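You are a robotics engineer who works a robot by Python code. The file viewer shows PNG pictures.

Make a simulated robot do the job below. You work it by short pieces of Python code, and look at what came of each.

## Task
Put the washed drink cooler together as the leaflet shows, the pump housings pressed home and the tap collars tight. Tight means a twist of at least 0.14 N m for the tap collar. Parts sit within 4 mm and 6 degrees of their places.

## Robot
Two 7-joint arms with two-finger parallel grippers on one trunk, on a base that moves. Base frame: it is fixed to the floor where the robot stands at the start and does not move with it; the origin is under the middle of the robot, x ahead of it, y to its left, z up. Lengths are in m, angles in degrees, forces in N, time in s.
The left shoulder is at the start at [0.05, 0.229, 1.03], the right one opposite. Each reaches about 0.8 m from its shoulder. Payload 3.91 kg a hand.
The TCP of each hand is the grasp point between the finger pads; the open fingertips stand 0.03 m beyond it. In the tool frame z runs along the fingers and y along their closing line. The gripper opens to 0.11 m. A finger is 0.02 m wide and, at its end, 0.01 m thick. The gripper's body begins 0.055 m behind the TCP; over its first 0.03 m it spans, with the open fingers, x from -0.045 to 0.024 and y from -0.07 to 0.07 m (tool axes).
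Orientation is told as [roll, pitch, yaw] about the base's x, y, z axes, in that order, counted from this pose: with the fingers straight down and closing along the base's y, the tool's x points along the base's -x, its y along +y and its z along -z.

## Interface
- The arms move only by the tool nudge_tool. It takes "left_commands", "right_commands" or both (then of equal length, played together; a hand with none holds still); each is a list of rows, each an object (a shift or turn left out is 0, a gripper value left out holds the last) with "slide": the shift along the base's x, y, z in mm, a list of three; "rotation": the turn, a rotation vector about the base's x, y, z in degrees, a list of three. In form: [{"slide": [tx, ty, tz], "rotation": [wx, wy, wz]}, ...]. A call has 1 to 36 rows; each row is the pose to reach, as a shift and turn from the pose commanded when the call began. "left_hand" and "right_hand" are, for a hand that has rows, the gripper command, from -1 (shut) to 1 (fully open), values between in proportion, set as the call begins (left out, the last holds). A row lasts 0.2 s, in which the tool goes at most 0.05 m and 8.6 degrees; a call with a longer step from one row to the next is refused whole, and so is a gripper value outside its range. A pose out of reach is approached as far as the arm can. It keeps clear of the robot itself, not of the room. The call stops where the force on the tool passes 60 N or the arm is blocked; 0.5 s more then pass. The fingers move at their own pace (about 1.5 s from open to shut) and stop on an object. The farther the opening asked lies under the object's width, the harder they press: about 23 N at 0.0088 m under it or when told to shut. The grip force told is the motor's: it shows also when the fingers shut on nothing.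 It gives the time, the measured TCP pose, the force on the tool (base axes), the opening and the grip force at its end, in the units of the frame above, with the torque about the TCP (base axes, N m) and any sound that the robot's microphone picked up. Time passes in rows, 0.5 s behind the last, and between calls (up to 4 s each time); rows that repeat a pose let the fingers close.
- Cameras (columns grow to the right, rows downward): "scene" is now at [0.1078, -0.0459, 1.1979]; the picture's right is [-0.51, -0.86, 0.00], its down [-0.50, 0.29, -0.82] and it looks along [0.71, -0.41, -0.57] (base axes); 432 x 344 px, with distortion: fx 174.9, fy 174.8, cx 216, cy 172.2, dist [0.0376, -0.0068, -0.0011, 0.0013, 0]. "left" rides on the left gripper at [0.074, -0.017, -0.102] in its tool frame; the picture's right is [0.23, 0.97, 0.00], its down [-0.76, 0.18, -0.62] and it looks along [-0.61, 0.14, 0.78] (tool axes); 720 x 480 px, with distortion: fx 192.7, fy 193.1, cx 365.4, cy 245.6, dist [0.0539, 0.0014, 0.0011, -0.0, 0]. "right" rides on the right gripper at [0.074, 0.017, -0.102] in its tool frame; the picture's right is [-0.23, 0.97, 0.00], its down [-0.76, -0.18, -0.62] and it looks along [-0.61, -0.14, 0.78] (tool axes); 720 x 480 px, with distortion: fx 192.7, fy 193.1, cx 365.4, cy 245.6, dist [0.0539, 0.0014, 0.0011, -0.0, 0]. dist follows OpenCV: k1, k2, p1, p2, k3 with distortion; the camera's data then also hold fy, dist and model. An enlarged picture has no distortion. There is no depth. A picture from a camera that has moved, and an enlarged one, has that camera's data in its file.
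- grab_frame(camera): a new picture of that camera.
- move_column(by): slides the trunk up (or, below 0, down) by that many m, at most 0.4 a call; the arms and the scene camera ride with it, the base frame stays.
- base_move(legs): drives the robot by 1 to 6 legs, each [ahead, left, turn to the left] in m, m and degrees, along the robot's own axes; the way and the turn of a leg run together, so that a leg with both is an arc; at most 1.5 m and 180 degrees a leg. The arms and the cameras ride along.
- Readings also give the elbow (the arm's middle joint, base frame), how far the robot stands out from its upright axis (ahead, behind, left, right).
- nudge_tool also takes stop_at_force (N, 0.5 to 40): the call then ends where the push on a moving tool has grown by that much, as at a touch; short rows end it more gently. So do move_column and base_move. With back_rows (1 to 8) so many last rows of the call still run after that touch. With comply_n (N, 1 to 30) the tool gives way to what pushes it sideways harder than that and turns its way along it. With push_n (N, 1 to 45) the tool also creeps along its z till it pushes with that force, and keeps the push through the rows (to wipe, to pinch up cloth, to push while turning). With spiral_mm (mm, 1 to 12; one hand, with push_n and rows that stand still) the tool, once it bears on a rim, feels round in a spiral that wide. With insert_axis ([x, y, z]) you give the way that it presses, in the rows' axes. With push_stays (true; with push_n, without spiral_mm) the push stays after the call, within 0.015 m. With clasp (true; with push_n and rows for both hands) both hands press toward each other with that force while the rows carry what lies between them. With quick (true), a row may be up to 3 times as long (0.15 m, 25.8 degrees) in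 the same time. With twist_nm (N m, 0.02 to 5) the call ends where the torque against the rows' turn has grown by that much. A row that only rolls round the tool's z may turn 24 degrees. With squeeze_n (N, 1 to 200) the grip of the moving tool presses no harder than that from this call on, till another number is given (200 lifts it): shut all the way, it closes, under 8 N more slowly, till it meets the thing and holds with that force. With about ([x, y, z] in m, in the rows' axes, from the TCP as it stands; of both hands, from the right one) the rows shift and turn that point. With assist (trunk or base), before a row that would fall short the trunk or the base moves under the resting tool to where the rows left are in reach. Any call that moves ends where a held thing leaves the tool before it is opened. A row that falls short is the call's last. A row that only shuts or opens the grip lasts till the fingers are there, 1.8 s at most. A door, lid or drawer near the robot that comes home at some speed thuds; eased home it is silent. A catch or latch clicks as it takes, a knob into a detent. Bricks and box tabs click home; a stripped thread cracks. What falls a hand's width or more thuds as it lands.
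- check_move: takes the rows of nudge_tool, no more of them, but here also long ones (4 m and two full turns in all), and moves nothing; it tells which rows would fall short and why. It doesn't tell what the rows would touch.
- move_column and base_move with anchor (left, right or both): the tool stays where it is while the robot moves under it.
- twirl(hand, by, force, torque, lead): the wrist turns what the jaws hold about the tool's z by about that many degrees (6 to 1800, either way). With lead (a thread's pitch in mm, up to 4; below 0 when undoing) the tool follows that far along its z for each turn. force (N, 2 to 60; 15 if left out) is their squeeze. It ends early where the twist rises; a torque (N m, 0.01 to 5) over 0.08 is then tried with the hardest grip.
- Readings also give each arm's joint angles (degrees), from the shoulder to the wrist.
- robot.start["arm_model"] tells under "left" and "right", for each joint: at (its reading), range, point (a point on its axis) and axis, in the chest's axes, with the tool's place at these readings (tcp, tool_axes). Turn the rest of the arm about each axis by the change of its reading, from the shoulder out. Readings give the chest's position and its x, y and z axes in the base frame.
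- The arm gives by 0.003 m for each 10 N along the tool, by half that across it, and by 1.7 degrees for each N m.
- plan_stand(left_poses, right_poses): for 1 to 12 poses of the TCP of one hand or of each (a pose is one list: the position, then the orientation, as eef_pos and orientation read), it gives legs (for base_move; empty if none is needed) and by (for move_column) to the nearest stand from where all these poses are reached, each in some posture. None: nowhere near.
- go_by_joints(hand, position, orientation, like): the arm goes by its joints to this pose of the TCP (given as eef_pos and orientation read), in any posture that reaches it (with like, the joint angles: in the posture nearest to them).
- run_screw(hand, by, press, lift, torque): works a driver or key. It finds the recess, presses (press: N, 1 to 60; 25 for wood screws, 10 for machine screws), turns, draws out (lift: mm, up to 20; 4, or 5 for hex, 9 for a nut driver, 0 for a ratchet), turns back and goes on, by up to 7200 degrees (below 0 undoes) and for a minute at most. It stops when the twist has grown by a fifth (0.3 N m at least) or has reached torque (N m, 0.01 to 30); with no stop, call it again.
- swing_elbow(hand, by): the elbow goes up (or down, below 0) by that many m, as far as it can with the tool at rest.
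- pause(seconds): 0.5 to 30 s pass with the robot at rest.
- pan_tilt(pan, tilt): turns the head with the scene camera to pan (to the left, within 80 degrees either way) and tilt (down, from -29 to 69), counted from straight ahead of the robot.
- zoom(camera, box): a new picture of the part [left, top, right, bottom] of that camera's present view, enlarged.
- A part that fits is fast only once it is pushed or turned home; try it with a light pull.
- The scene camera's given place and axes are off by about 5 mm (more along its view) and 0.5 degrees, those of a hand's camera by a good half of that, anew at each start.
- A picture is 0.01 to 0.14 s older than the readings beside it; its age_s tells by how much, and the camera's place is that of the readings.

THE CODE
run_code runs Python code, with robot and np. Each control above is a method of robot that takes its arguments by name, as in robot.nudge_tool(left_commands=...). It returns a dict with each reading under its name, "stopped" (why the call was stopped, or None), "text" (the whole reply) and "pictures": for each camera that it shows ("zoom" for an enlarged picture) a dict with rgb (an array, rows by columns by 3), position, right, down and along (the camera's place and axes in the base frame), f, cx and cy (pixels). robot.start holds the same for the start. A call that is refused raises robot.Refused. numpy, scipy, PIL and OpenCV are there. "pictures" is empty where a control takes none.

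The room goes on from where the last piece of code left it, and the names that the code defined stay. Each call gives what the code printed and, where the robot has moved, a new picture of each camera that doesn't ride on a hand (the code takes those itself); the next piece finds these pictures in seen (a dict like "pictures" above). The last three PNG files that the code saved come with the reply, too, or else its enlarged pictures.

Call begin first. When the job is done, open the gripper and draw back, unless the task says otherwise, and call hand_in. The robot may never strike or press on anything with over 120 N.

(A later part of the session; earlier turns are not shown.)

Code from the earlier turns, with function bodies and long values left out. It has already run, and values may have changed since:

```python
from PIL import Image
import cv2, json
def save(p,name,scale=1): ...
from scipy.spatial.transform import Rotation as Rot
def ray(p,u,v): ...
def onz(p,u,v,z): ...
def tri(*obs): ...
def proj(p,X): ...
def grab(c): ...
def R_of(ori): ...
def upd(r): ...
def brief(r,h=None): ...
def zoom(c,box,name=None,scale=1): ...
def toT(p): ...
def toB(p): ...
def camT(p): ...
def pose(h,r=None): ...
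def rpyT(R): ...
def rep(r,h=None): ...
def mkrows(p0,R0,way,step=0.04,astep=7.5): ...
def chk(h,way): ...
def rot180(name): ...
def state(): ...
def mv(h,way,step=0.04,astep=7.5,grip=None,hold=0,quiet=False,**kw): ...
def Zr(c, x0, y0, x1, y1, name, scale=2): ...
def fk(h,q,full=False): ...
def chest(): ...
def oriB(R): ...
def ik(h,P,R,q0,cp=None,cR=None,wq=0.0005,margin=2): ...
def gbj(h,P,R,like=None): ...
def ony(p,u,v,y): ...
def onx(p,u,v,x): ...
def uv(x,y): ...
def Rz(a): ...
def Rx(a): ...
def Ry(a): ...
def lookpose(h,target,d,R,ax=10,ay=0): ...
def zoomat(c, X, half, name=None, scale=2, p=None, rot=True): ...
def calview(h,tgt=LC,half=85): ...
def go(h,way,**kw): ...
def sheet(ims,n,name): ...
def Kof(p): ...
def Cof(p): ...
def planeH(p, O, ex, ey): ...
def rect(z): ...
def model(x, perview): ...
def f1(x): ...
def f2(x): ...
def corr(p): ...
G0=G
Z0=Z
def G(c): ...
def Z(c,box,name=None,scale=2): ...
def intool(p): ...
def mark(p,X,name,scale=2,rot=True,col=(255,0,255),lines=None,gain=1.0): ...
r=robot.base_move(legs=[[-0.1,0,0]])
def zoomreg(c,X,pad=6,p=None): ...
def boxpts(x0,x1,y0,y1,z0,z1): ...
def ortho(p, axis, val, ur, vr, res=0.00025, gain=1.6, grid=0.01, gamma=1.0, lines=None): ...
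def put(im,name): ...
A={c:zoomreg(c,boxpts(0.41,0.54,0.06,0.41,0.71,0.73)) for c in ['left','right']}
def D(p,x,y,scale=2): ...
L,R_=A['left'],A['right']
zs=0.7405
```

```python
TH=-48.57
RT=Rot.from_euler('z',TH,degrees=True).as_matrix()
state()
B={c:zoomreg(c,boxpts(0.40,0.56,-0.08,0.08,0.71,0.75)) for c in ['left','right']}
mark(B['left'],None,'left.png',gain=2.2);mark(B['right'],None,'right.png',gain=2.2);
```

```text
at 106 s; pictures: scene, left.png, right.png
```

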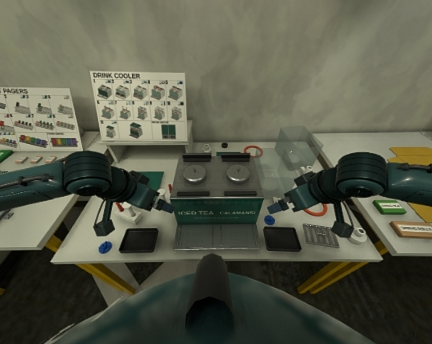

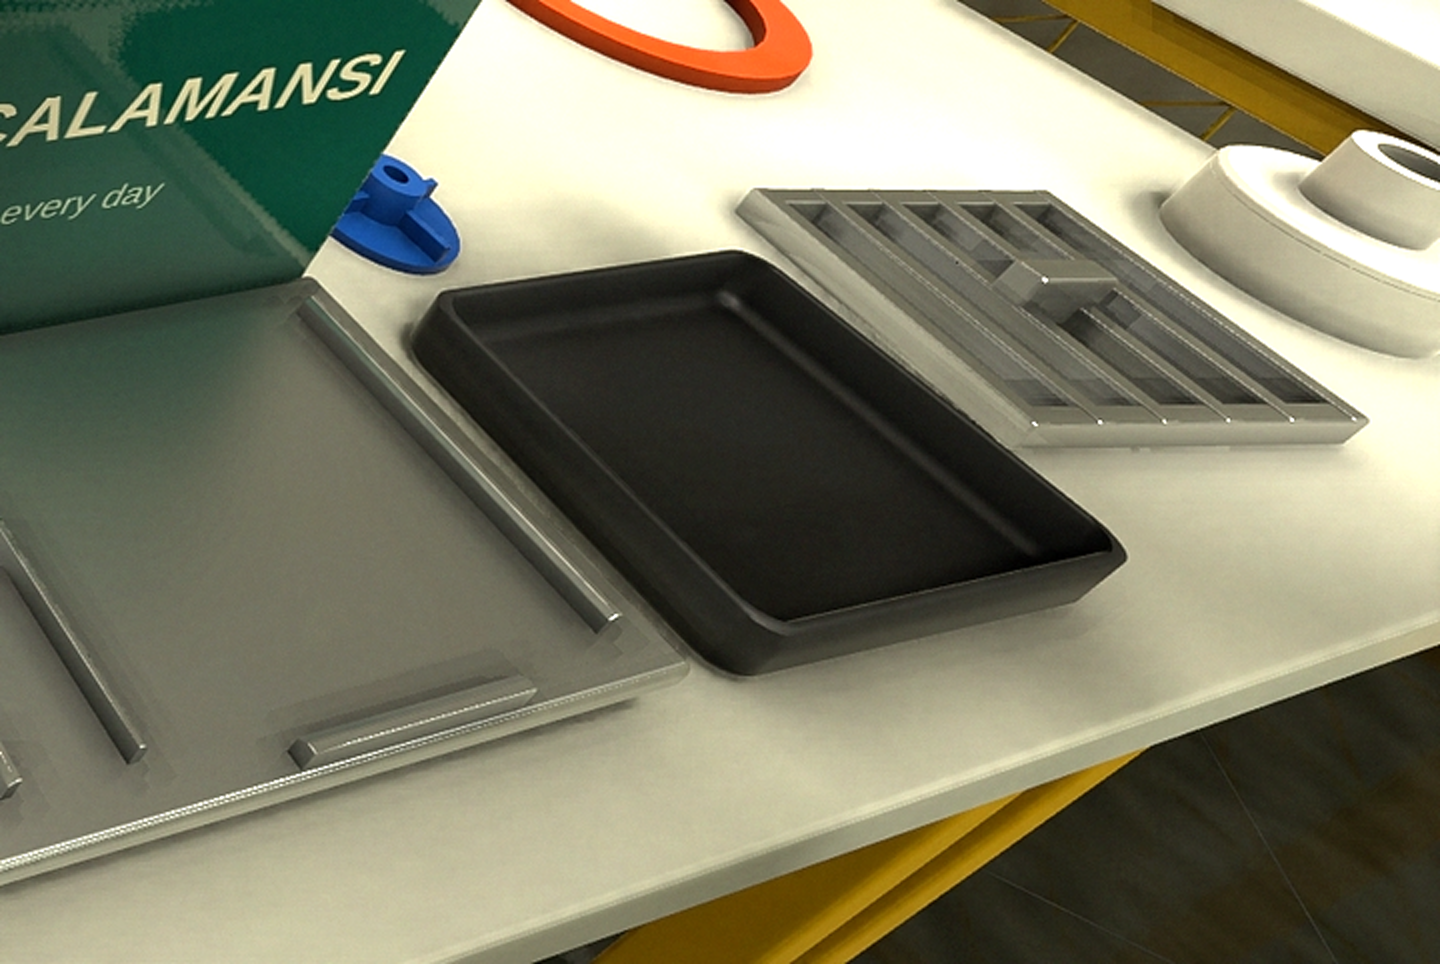

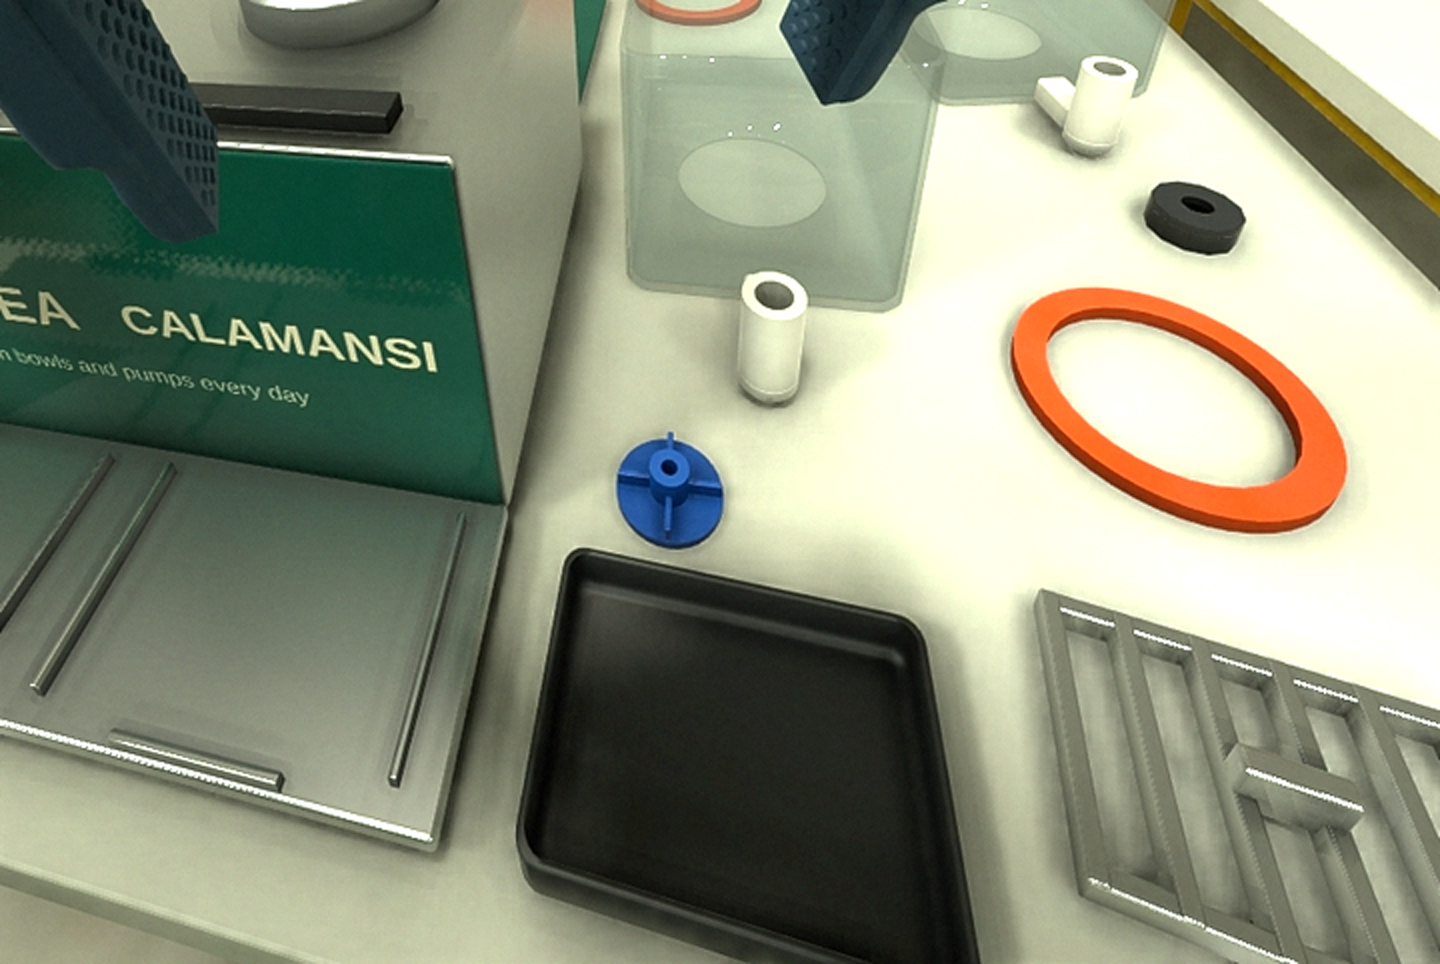

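```python
L,R_=B['left'],B['right']
print('imp hole',tri(D(L,394,175),D(R_,669,467)))
print('grid rear-left top',tri(D(L,752,190),D(R_,1042,591)))
print('grid rear-left bot',tri(D(L,735,211),D(R_,1033,609)))
print('grid front-left top',tri(D(L,1035,425),D(R_,1091,881)))
print('grid front-left bot',tri(D(L,1016,447),D(R_,1082,897)))
print('tray rim rear-left',tri(D(L,443,293),D(R_,572,553)))
print('tray rim rear-right',tri(D(L,745,252),D(R_,918,619)))
print('tray rim front-left',tri(D(L,780,634),D(R_,524,850)))
print('handle',tri(D(L,1043,283),D(R_,1243,772)),tri(D(L,1115,277),D(R_,1364,812)))
go('right',((0.52,-0.08,0.95),R_of([0,0,0])),quiet=True)
go('left',((0.52,0.56,0.97),R_of([0,0,0])),quiet=True)
rep(state())
for c in ['left','right']:
    p=G(c); mark(p,None,c+'.png')
```

```text
imp hole (array([0.5486, 0.009 , 0.7374]), [0.5, 0.5])
grid rear-left top (array([ 0.5282, -0.1209,  0.7308]), [0.2, 0.2])
grid rear-left bot (array([ 0.5272, -0.1194,  0.7217]), [0.2, 0.2])
grid front-left top (array([ 0.4523, -0.1087,  0.7317]), [0.5, 0.5])
grid front-left bot (array([ 0.4515, -0.108 ,  0.7231]), [0.5, 0.5])
tray rim rear-left (array([0.5074, 0.0425, 0.7433]), [0.6, 0.6])
tray rim rear-right (array([ 0.5063, -0.0752,  0.7399]), [0.9, 0.9])
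tray rim front-left (array([0.425 , 0.0445, 0.7416]), [1.6, 1.6])
handle (array([ 0.4798, -0.1538,  0.744 ]), [0.5, 0.5]) (array([ 0.4764, -0.1796,  0.7448]), [0.0, 0.0])
left T [0.5197 0.5597 0.974 ] rpy [ 0.3 -0.1 -0.1] F [ 1.3  1.1 -0.3] M [ 0.01 -0.02 -0.03] w 0.1103 g 0.1
right T [ 0.5217 -0.0819  0.9486] rpy [ 0.  -0.2  0.1] F [-0.1  0.2  0. ] M [ 0.02  0.01 -0.01] w 0.11 g 0.1
at 109 s; pictures: scene, left.png, right.png
```

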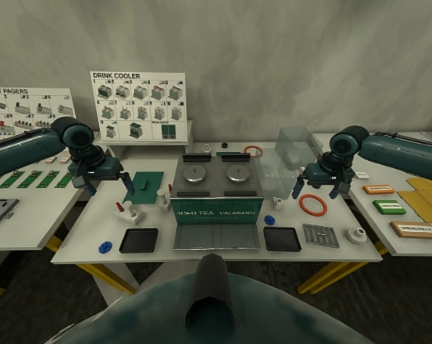

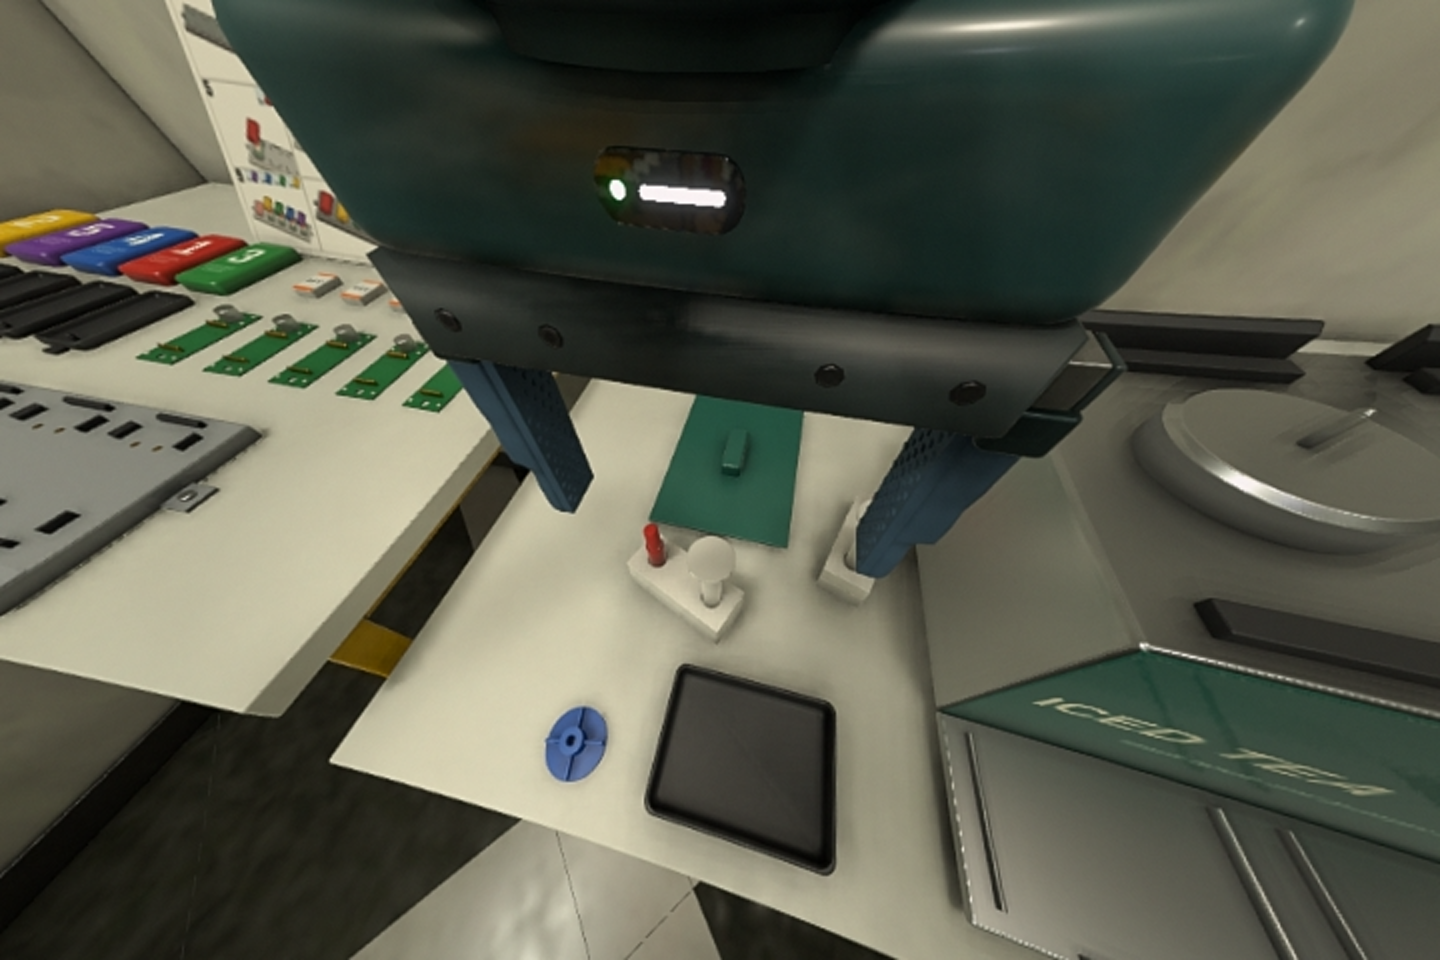

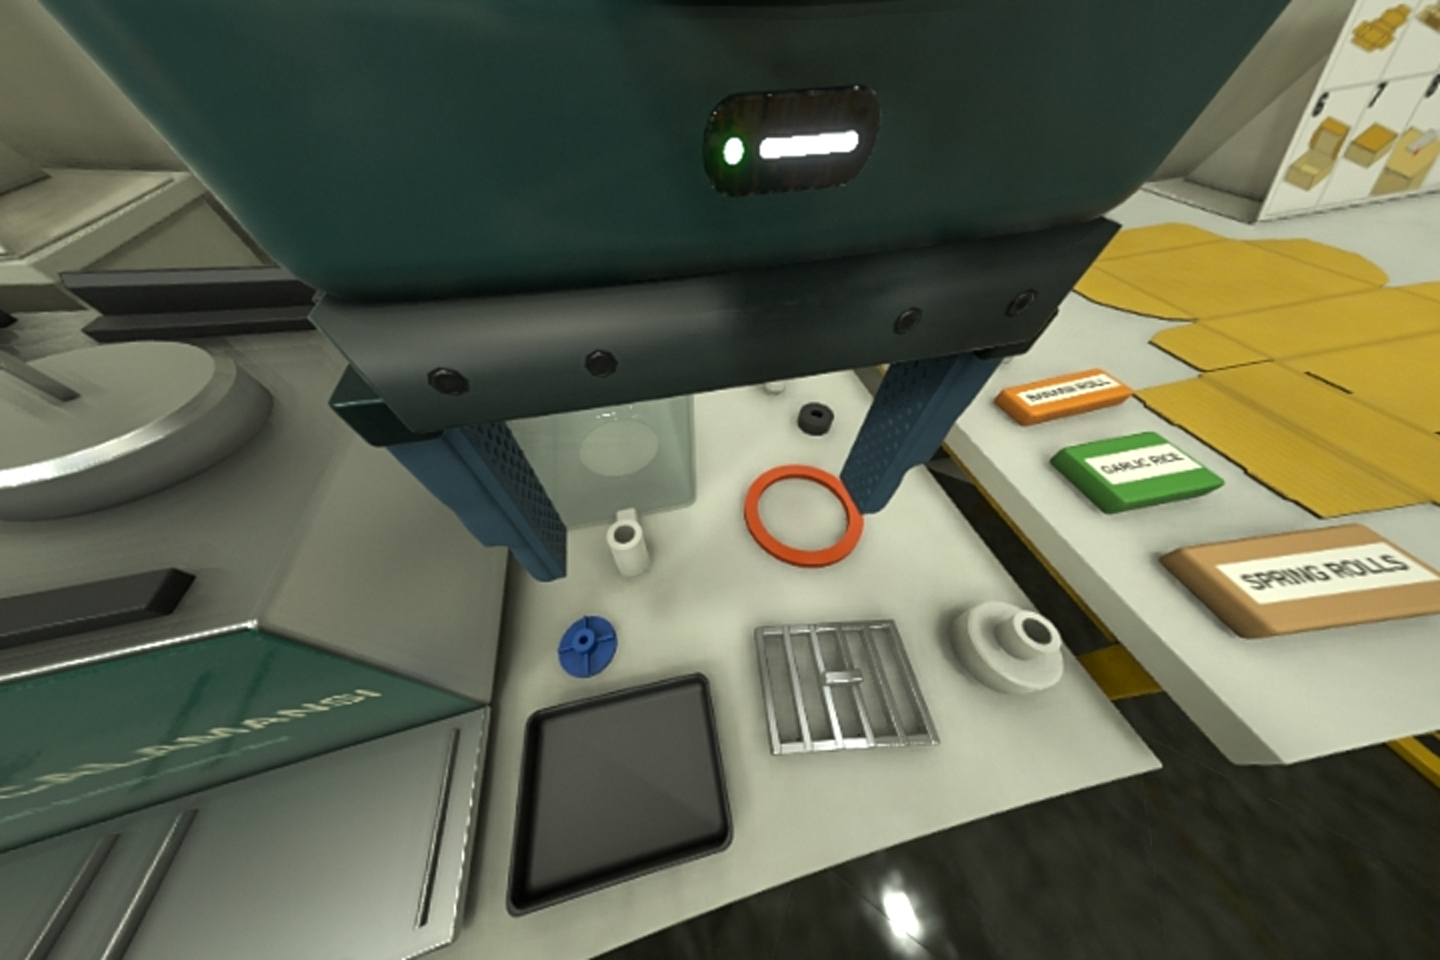

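```python
ZT=0.722
C1=zoomreg('right',boxpts(0.41,0.54,-0.09,0.06,0.72,0.745)); C2=zoomreg('left',boxpts(0.41,0.54,0.47,0.62,0.72,0.745))
put(np.hstack([ortho(C2,'z',0.742,(0.46,0.63),(0.40,0.54),gain=2,gamma=0.8),ortho(C1,'z',0.742,(-0.10,0.07),(0.40,0.54),gain=2,gamma=0.8)]),'o.png')
C3=zoomreg('right',boxpts(0.42,0.54,-0.24,-0.10,0.72,0.745))
put(np.hstack([ortho(C3,'z',0.731,(-0.25,-0.09),(0.41,0.55),gain=1.6),ortho(C3,'z',0.7445,(-0.25,-0.09),(0.41,0.55),gain=1.6)]),'o2.png')
mark(C3,None,'z.png',gain=1.6);
```

```text
at 109 s; pictures: o.png, o2.png, z.png
```

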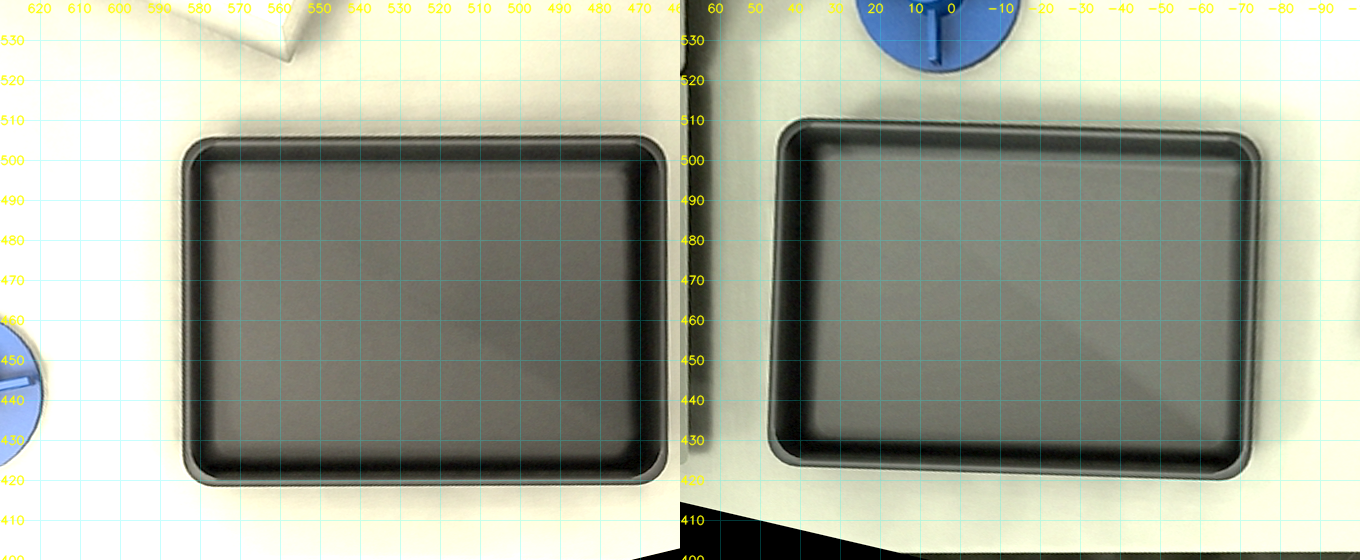

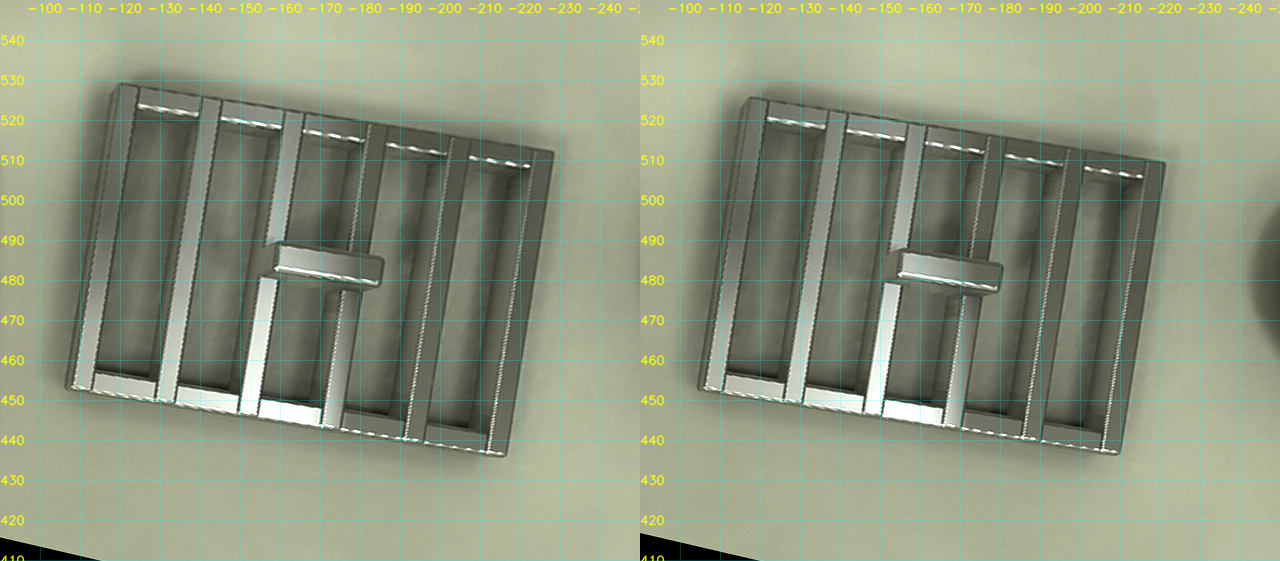

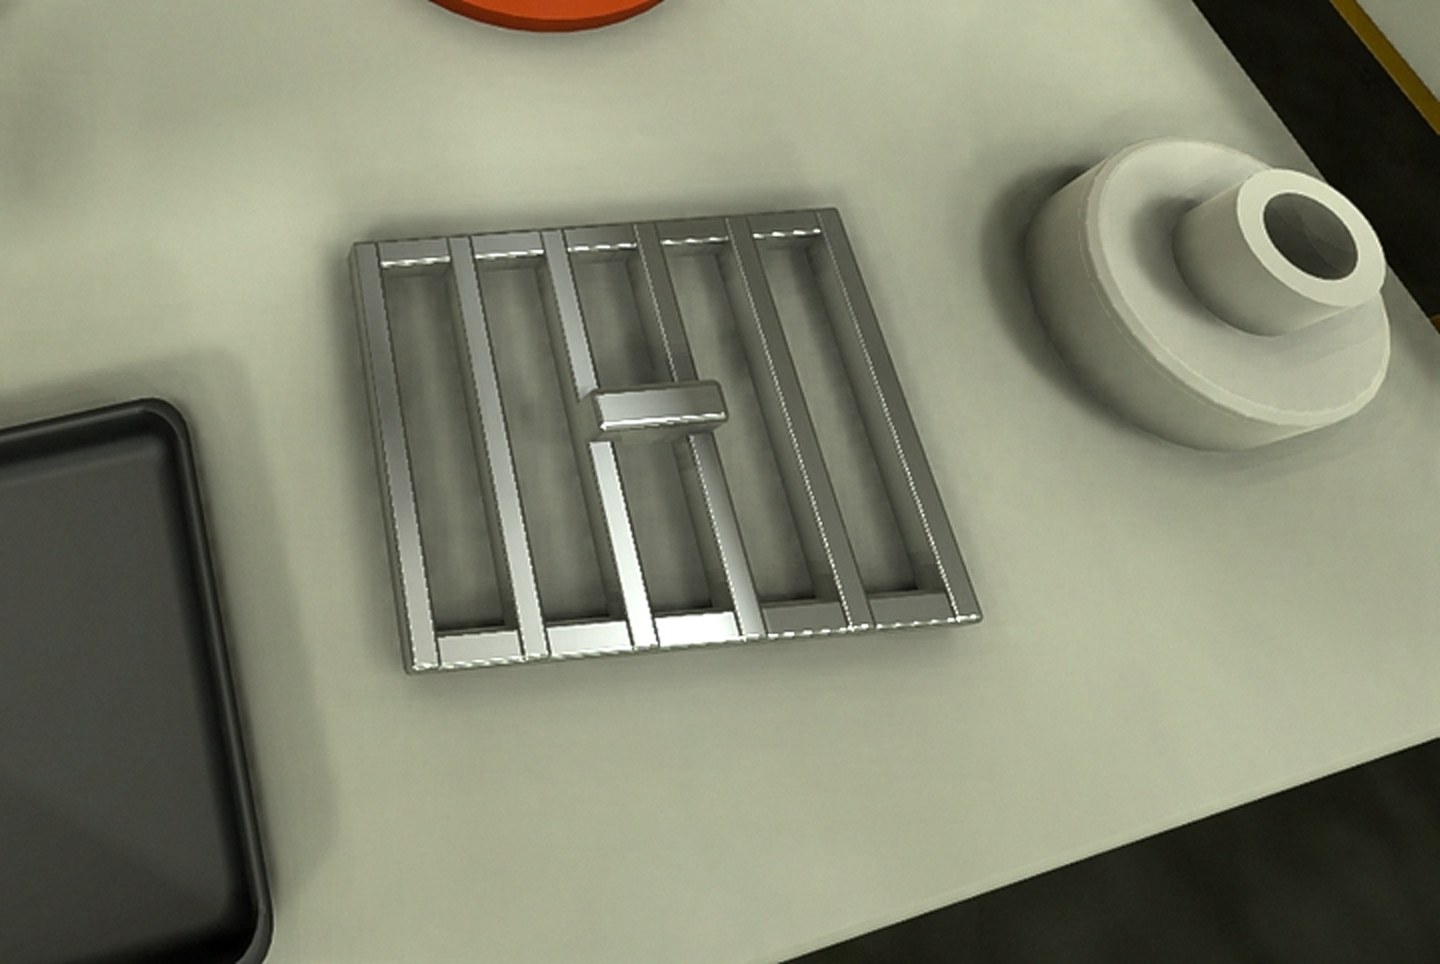

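```python
def gw(w): return float(np.clip(2*w/0.11-1,-1,1))
def fpose(h,pause=True):
    if pause: state()
    return G(h)['tcp']
def rel(h,dp=(0,0,0),dR=None,step=0.04,astep=7.5,grip=None,hold=0,quiet=False,**kw):
    dR=np.eye(3) if dR is None else dR
    rows=mkrows(np.zeros(3),np.eye(3),[(np.array(dp,float),dR)],step,astep); rows+=[rows[-1]]*hold
    if len(rows)>36: raise Exception('too many rows %d'%len(rows))
    a={h+'_commands':rows}
    if grip is not None: a[h+'_hand']=grip
    r=robot.nudge_tool(**a,**kw); upd(r)
    if not quiet or r['stopped']: rep(r,h)
    return r
def fine(h,P,R,tol=0.0006,n=2,quiet=False):
    for i in range(n+1):
        p,Rm=fpose(h); e=np.array(P)-p; ea=np.degrees(np.linalg.norm(Rot.from_matrix(R@Rm.T).as_rotvec()))
        if (np.linalg.norm(e)<tol and ea<0.3) or i==n: break
        assert np.linalg.norm(e)<0.02 and ea<6,(e,ea)
        rel(h,e,R@Rm.T,hold=1,quiet=True)
    if not quiet: print(h,'at',p,np.round(rpyT(Rm),1),'err mm',np.round(e*1000,1))
    return p,Rm
def grip(h,w,n=3,quiet=False,**kw):
    return rel(h,grip=(gw(w) if w>0 else -1),hold=n,quiet=quiet,**kw)
def tip2tcp(tip,R): return np.array(tip,float)-0.03*R[:,2]
trayL=(np.array([0.4625,0.5238]),0.25); trayR=(np.array([0.4653,-0.0136]),-1.9)
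def traygrasp(c,yaw,side,zb):
    R=Rz(yaw)@R_of([0,-12,0]); tip=np.r_[c,0]+Rz(yaw)@np.array([0,side*0.0593,0])+[0,0,zb+0.0105]
    return tip2tcp(tip,R),R
PL,RL=traygrasp(*trayL,1,ZT); PR,RR=traygrasp(*trayR,-1,ZT)
go('left',(PL+[0,0,0.05],RL),grip=gw(0.03)); fine('left',PL+[0,0,0.03],RL) if False else None
go('right',(PR+[0,0,0.05],RR),grip=gw(0.03))
fine('left',PL+[0,0,0.035],RL); fine('right',PR+[0,0,0.035],RR)
ims=[mark(zoomreg(c,boxpts(P[0]-.05,P[0]+.05,P[1]-.07,P[1]+.07,0.72,0.79)),None,None,1,gain=1.8) for c,P in [('left',PL),('right',PR)]]
put(np.hstack([i[:480] for i in ims]),'o.png')
```

```text
left T [0.4596 0.5833 0.8081] rpy [ -0.2 -12.2   0.3] F [-0.4  0.4  0.3] M [0.03 0.   0.  ] w 0.0298 g 0.1
   left joints allow a turn about the tool's z of: [230.0, -130.0]
right T [ 0.4561 -0.0742  0.8147] rpy [  0.  -11.8  -1.8] F [ 0.4 -0.6  0.3] M [ 0.04 -0.02 -0.03] w 0.0298 g 0.0
   right joints allow a turn about the tool's z of: [120.0, -250.0]
left at [0.4554 0.5835 0.7983] [ -0.2 -12.1   0.2] err mm [ 0.6 -0.4 -1.5]
right at [ 0.457  -0.0738  0.7969] [ -0.  -11.8  -1.8] err mm [ 0.1  1.2 -0.1]
at 119 s; pictures: scene, o.png
```

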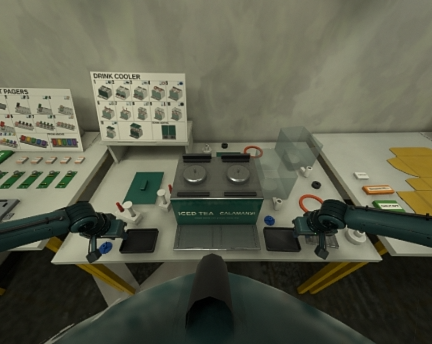

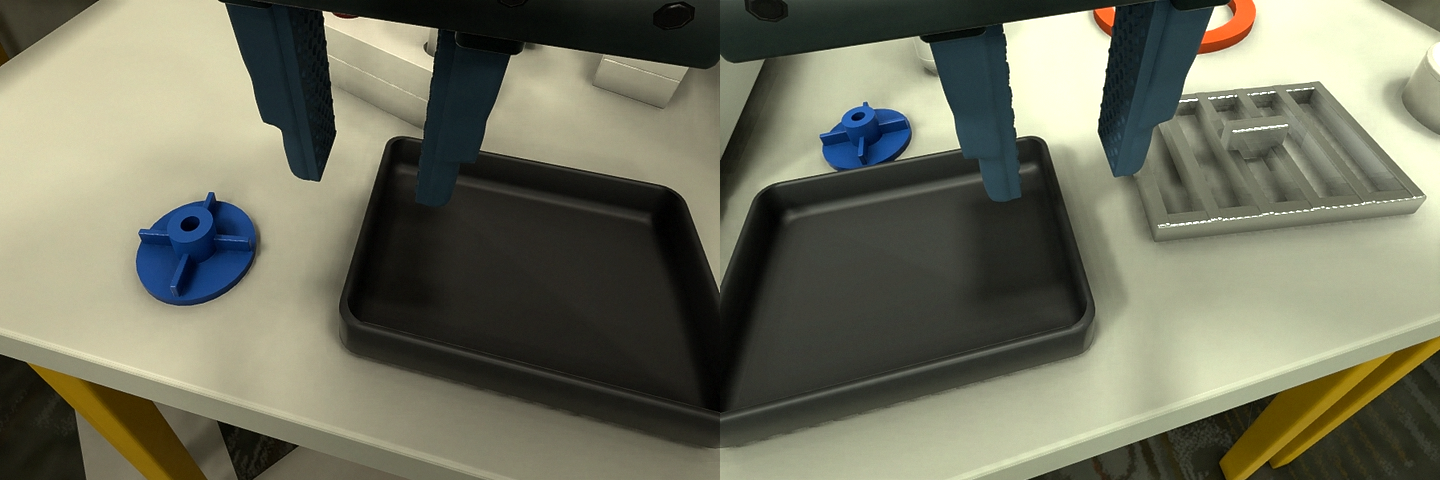

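```python
EST={h:dict(P=pose(h)[0],R=pose(h)[1],var=1e4,ok=False,fresh=True) for h in ['left','right']}
def invalidate(hs=('left','right')):
    for h in hs: EST[h].update(P=pose(h)[0],R=pose(h)[1],var=1e4,ok=False,fresh=True)
def settle(h,pause=0.5):
    if pause: upd(robot.pause(seconds=pause))
    P,R=corr(G0(h))['tcp']; E=EST[h]
    if np.linalg.norm(P-E['P'])>0.003: E['var']=1e4; E['fresh']=True
    if E['fresh']:
        K=E['var']/(E['var']+0.3); E['P']=E['P']+K*(P-E['P']); E['var']*=1-K; E['fresh']=False
        E['R']=R
    E['ok']=True
    return E['P'].copy(),E['R'].copy()
def corr2(p):
    q=corr(p); c=p['cam']
    if c!='scene' and EST[c]['ok'] and np.linalg.norm(EST[c]['P']-q['tcp'][0])<0.003:
        q['position']=q['position']+EST[c]['P']-q['tcp'][0]; q['tcp']=(EST[c]['P'].copy(),q['tcp'][1])
    return q
def G(c): return corr2(G0(c))
def Z(c,box,name=None,scale=2): return corr2(Z0(c,box,name,scale))
SPECIAL=('push_n','comply_n','assist','spiral_mm','about','back_rows')
def send(h,rows,grip=None,quiet=False,**kw):
    if len(rows)>36: raise Exception('too many rows %d'%len(rows))
    a={h+'_commands':rows}
    if grip is not None: a[h+'_hand']=grip
    r=robot.nudge_tool(**a,**kw); upd(r); E=EST[h]
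    dp=toT(rows[-1].get('slide',[0,0,0]))/1000; dR=Rot.from_rotvec(toT(rows[-1].get('rotation',[0,0,0])),degrees=True).as_matrix()
    P=E['P']+dp
    if r['stopped'] or 'out of reach' in r['text'] or any(k in kw for k in SPECIAL) or np.linalg.norm(P-pose(h)[0])>0.008: invalidate([h])
    else:
        mag=np.linalg.norm(dp)+0.2*np.linalg.norm(Rot.from_matrix(dR).as_rotvec())
        E.update(P=P,R=dR@E['R'],var=E['var']+(0.02+min(0.4,mag*2)),ok=False,fresh=E['fresh'] or mag>1e-5)
    if not quiet or r['stopped'] or 'out of reach' in r['text']: rep(r,h)
    return r
def mv(h,way,step=0.04,astep=7.5,grip=None,hold=0,quiet=False,**kw):
    if isinstance(way,tuple): way=[way]
    if EST[h]['var']>100: settle(h)
    rows=mkrows(EST[h]['P'],EST[h]['R'],way,step,astep); rows+=[rows[-1]]*hold
    return send(h,rows,grip,quiet,**kw)
def rel(h,dp=(0,0,0),dR=None,step=0.04,astep=7.5,grip=None,hold=0,quiet=False,**kw):
    dR=np.eye(3) if dR is None else dR
    rows=mkrows(np.zeros(3),np.eye(3),[(np.array(dp,float),dR)],step,astep); rows+=[rows[-1]]*hold
    return send(h,rows,grip,quiet,**kw)
def fine(h,P,R,tol=0.0005,n=2,quiet=False):
    for i in range(n+1):
        p,Rm=settle(h); e=np.array(P)-p; ea=np.degrees(np.linalg.norm(Rot.from_matrix(R@Rm.T).as_rotvec()))
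        if (np.linalg.norm(e)<tol and ea<0.35) or i==n: break
        assert np.linalg.norm(e)<0.02 and ea<6,(e,ea)
        rel(h,e,R@Rm.T if ea>0.25 else None,hold=1,quiet=True)
    if not quiet: print(h,'at',p,np.round(rpyT(Rm),1),'err mm',np.round(e*1000,1))
    return p,Rm
def bmove(legs):
    r=robot.base_move(legs=legs); upd(r); invalidate(); print('base',np.round(chest()[0],4),'heading',round(np.degrees(np.arctan2(chest()[1][1,0],chest()[1][0,0])),1),r['stopped']); return r
def col(by):
    r=robot.move_column(by=by); upd(r); invalidate(); print('chest',np.round(chest()[0],4),r['stopped']); return r
def gbj(h,P,R,like=None):
    a=dict(hand=h,position=toB(P).tolist(),orientation=oriB(R))
    if like is not None: a['like']=[float(x) for x in like]
    r=robot.go_by_joints(**a); rep(r,h); invalidate([h]); print(r[h+'_joint angles']); return r
fine('left',PL+[0,0,0.035],RL)
r=mv('left',(PL,RL),step=0.01,stop_at_force=4)
fine('left',PL,RL,n=1)
r=grip('left',0,n=5)
```

```text
left at [0.4562 0.5829 0.7973] [ -0.2 -12.1   0.2] err mm [-0.2  0.2 -0.4]
left T [0.4547 0.5833 0.7603] rpy [ -0.  -12.2   0.6] F [0.  0.6 0.2] M [ 0.01  0.01 -0.04] w 0.0298 g 0.0
   left joints allow a turn about the tool's z of: [250.0, -130.0]
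left at [0.4557 0.5832 0.7616] [  0.1 -11.9   0.2] err mm [ 0.3 -0.1  0.3]
left T [0.4548 0.5838 0.7605] rpy [  0.1 -12.    0.3] F [-0.6 -0.1 -0.3] M [-0.01  0.01 -0.01] w 0.0024 g 23.2
   left joints allow a turn about the tool's z of: [240.0, -130.0]
at 127 s; pictures: scene
```

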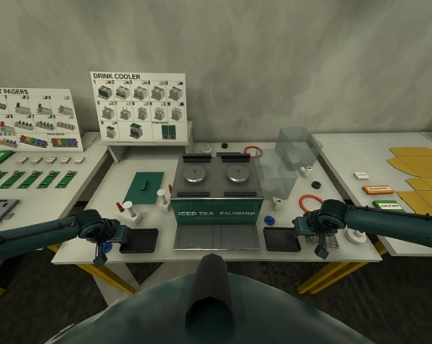

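```python
def rect3(c,dx,dy,z,yaw=0):
    return [np.r_[c[0],c[1],z]+Rz(yaw)@np.array([sx*dx/2,sy*dy/2,0]) for sx,sy in [(1,1),(1,-1),(-1,-1),(-1,1),(1,1)]]
def circ(c,r,z=None,n=48):
    z=c[2] if z is None else z
    return [(c[0]+r*np.cos(t),c[1]+r*np.sin(t),z) for t in np.linspace(0,2*np.pi,n+1)]
YC=0.2306
seatL=np.array([0.474,YC+0.08]); seatR=np.array([0.474,YC-0.08]); ZS=0.7385
rel('left',(0,0,0.06),step=0.015)
PL2,RL2=traygrasp(seatL,0,1,ZS)
go('left',(PL2+[-0.012,0,0.044],RL2),step=0.03)
fine('left',PL2+[-0.012,0,0.03],RL2)
z=zoomreg('left',boxpts(0.41,0.53,0.24,0.39,0.738,0.79))
mark(z,None,'z.png',gain=1.8,lines=[rect3(seatL+[-0.012,0],0.087,0.121,ZS+0.05),rect3(seatL+[-0.012,0],0.087,0.121,ZS+0.03)])
s_=zoomreg('scene',boxpts(0.41,0.53,0.07,0.39,0.738,0.79))
mark(s_,None,'s.png',3,gain=1.8,lines=[rect3(seatL+[-0.012,0],0.087,0.121,ZS+0.05),rect3(seatR,0.087,0.121,ZS)]);
```

```text
left T [0.4557 0.5832 0.821 ] rpy [  0.1 -12.    0.3] F [ 0.1  0.2 -0.9] M [ 0.02 -0.03 -0.01] w 0.0024 g 23.1
   left joints allow a turn about the tool's z of: [230.0, -130.0]
left T [0.4539 0.3692 0.8216] rpy [ -0.3 -11.9  -0. ] F [-0.5 -0.6 -0.8] M [-0.02 -0.01  0.01] w 0.0024 g 23.4
   left joints allow a turn about the tool's z of: [280.0, -150.0]
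left at [0.4559 0.3699 0.8089] [  0.3 -11.7   0. ] err mm [-0.1  0.  -0.6]
at 133 s; pictures: scene, z.png, s.png
```

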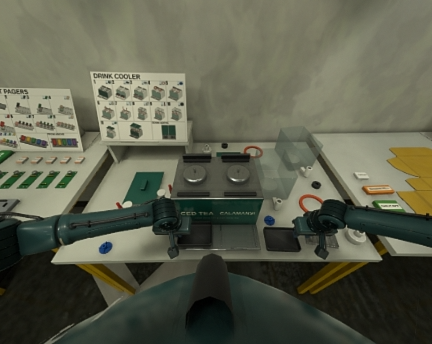

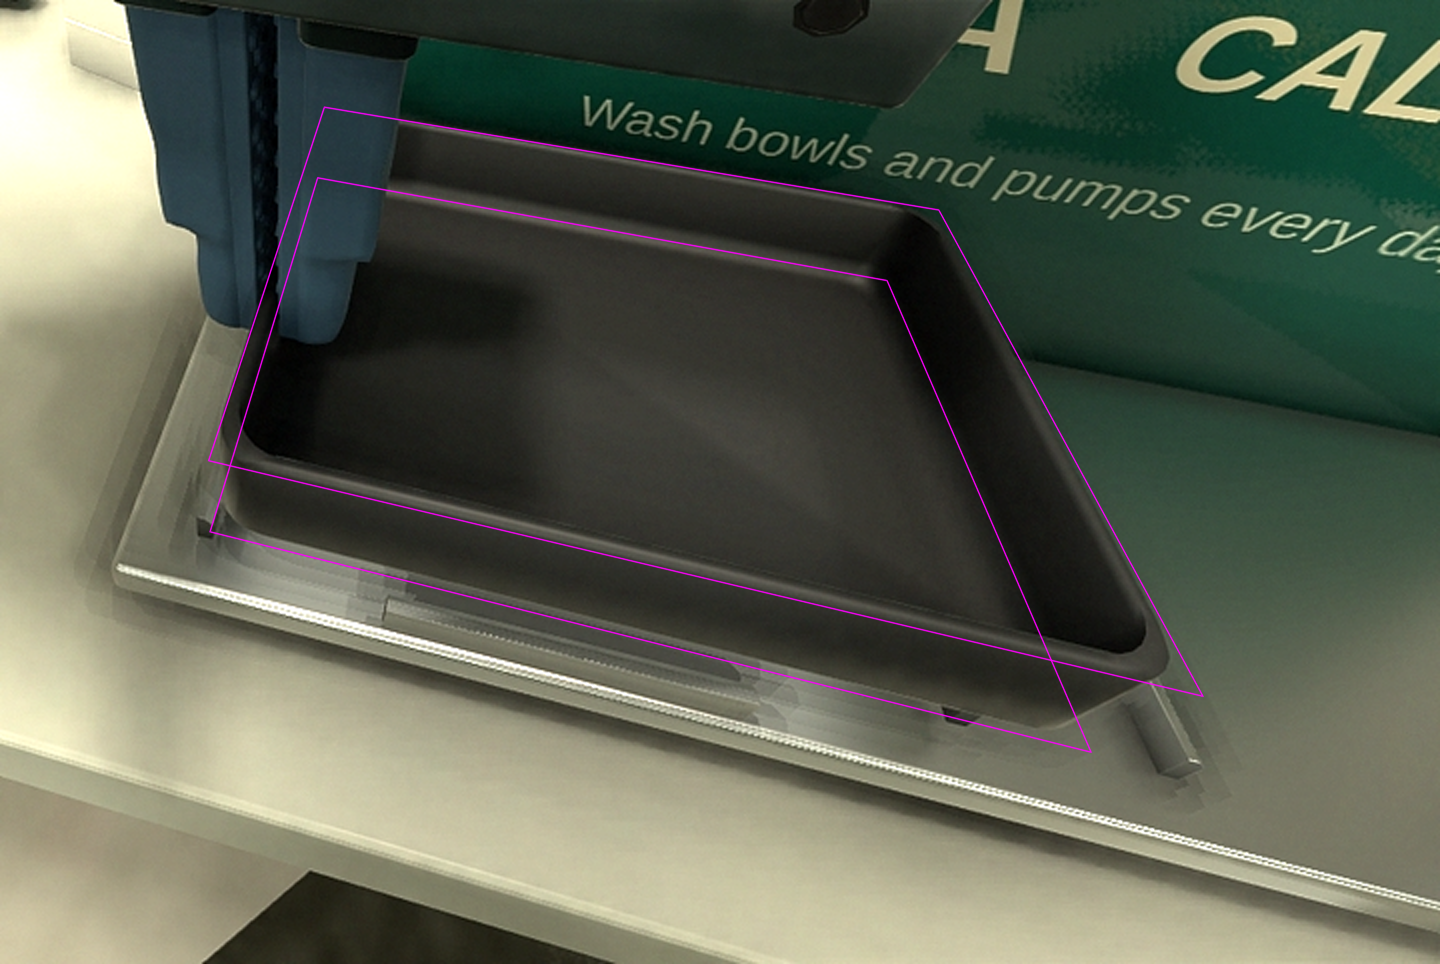

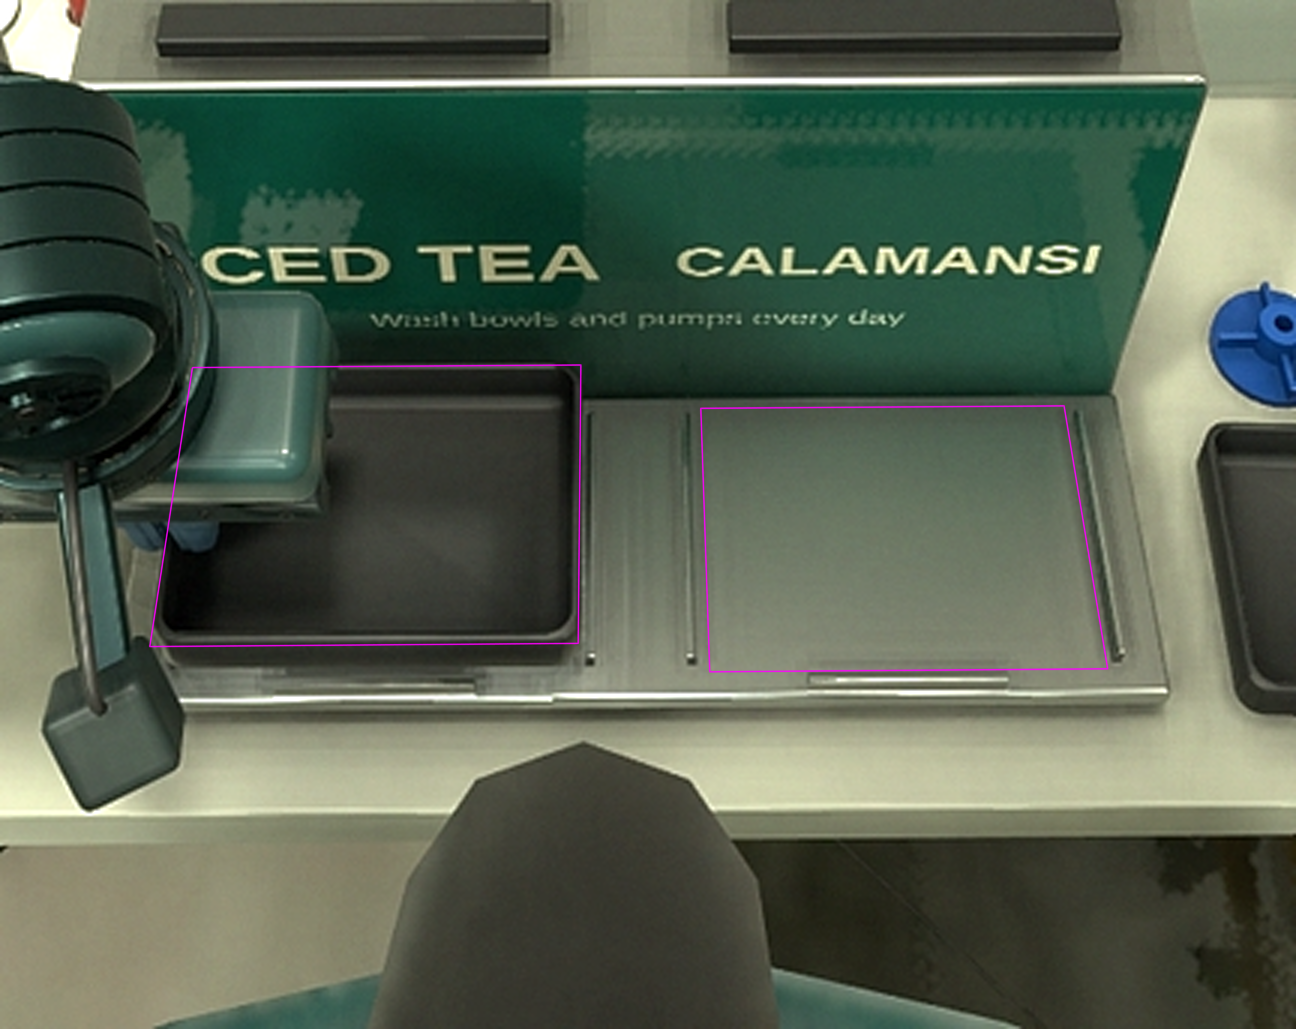

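```python
mv('left',(PL2+[0,0,0.012],RL2),step=0.01,quiet=True)
fine('left',PL2+[0,0,0.012],RL2)
r=rel('left',(0,0,-0.016),step=0.002,stop_at_force=3)
p,_=settle('left'); print('z error mm',(p-PL2)*1000)
if abs(p[2]-PL2[2])<0.003:
    grip('left',0.012,n=3)
    rel('left',(-0.01,0,0.06),step=0.015)
    settle('left')
    z=zoomreg('left',boxpts(0.41,0.53,0.24,0.39,0.738,0.76))
    put(ortho(z,'z',ZS+0.02,(0.22,0.41),(0.40,0.54),gain=2,gamma=0.8,res=0.0002,lines=[rect3(seatL,0.087,0.121,0)]),'o.png')
```

```text
left at [0.4675 0.3703 0.7903] [ -0.1 -12.2   0. ] err mm [ 0.2 -0.4  0.1]
left T [0.4673 0.3696 0.7814] rpy [ -0.2 -12.2  -0. ] F [0.4 0.  0.4] M [0.05 0.02 0.02] w 0.0024 g 22.8
STOPPED stopped in row 7 (left hand): the force on the tool changed by as much as was asked; the commanded pose now lies on the row's line, as far along as the tool got
   left joints allow a turn about the tool's z of: [280.0, -150.0] | stopped in row 7 (left hand): the force on the tool changed by as much as was asked; the commanded pose now lies on the row's line, as far along as the tool got
z error mm [-0.2278 -0.1574  2.4247]
left T [0.4672 0.3696 0.7814] rpy [ -0.2 -12.2  -0. ] F [ 0.1 -0.6  1.5] M [ 0.01 -0.02  0.  ] w 0.0122 g 0.0
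   left joints allow a turn about the tool's z of: [280.0, -150.0]
left T [0.4563 0.3703 0.8411] rpy [ -0.2 -12.2  -0. ] F [-0.4  0.6  0.2] M [ 0.03 -0.01  0.01] w 0.0122 g 0.1
   left joints allow a turn about the tool's z of: [280.0, -150.0]
at 143 s; pictures: scene, o.png
```

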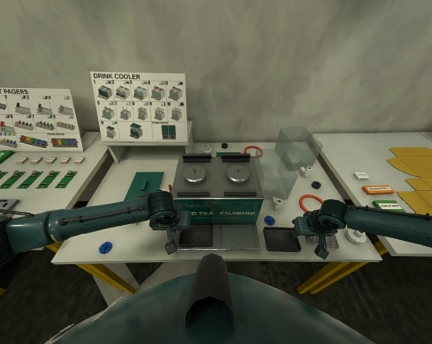

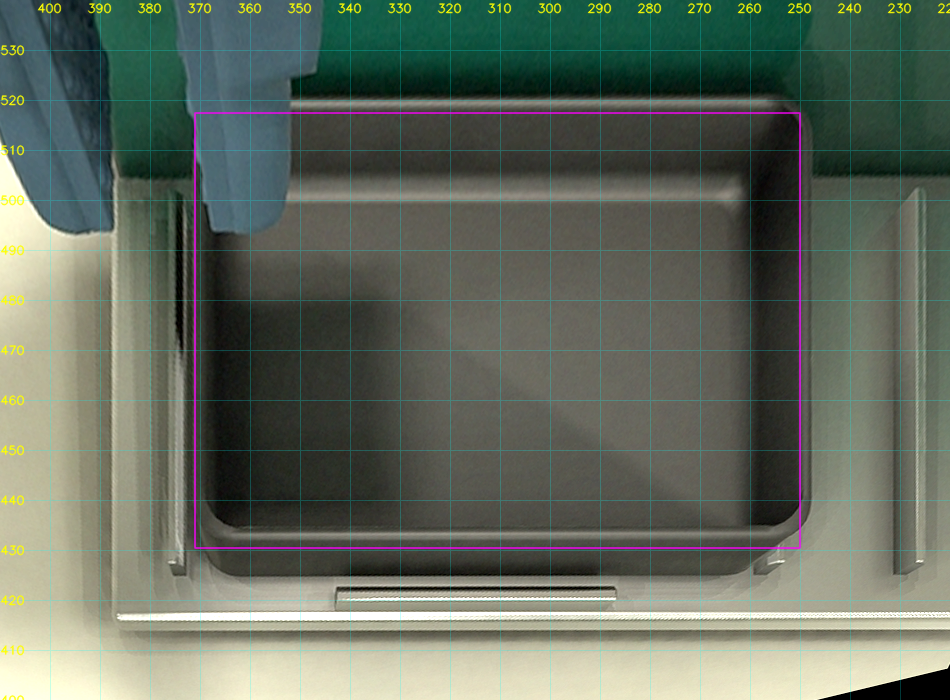

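```python
go('left',((0.42,0.38,0.88),R_of([0,-15,-10])),quiet=True); settle('left')
zl=zoomreg('left',boxpts(0.41,0.53,0.07,0.39,0.738,0.76))
zs_=zoomreg('scene',boxpts(0.41,0.53,0.07,0.39,0.738,0.76))
def rails(zb,zt,x0=0.432,x1=0.515):
    L=[]
    for yc in [YC+0.145,YC+0.015,YC-0.015,YC-0.145]:
        L.append(rect3(((x0+x1)/2,yc),x1-x0,0.004,zt))
    return L
put(np.vstack([ortho(p,'z',0.745,(0.06,0.40),(0.41,0.54),gain=2,gamma=0.8,lines=rails(0,0)) for p in [zl,zs_]]),'o.png')
put(np.vstack([ortho(p,'z',0.760,(0.06,0.40),(0.41,0.54),gain=2,gamma=0.8,lines=[rect3(seatL,0.087,0.121,0)]) for p in [zl,zs_]]),'o2.png')
print(zl['position'],zs_['position'])
```

```text
[0.3148 0.3805 0.9614] [0.167  0.2379 1.3892]
at 144 s; pictures: scene, o.png, o2.png
```

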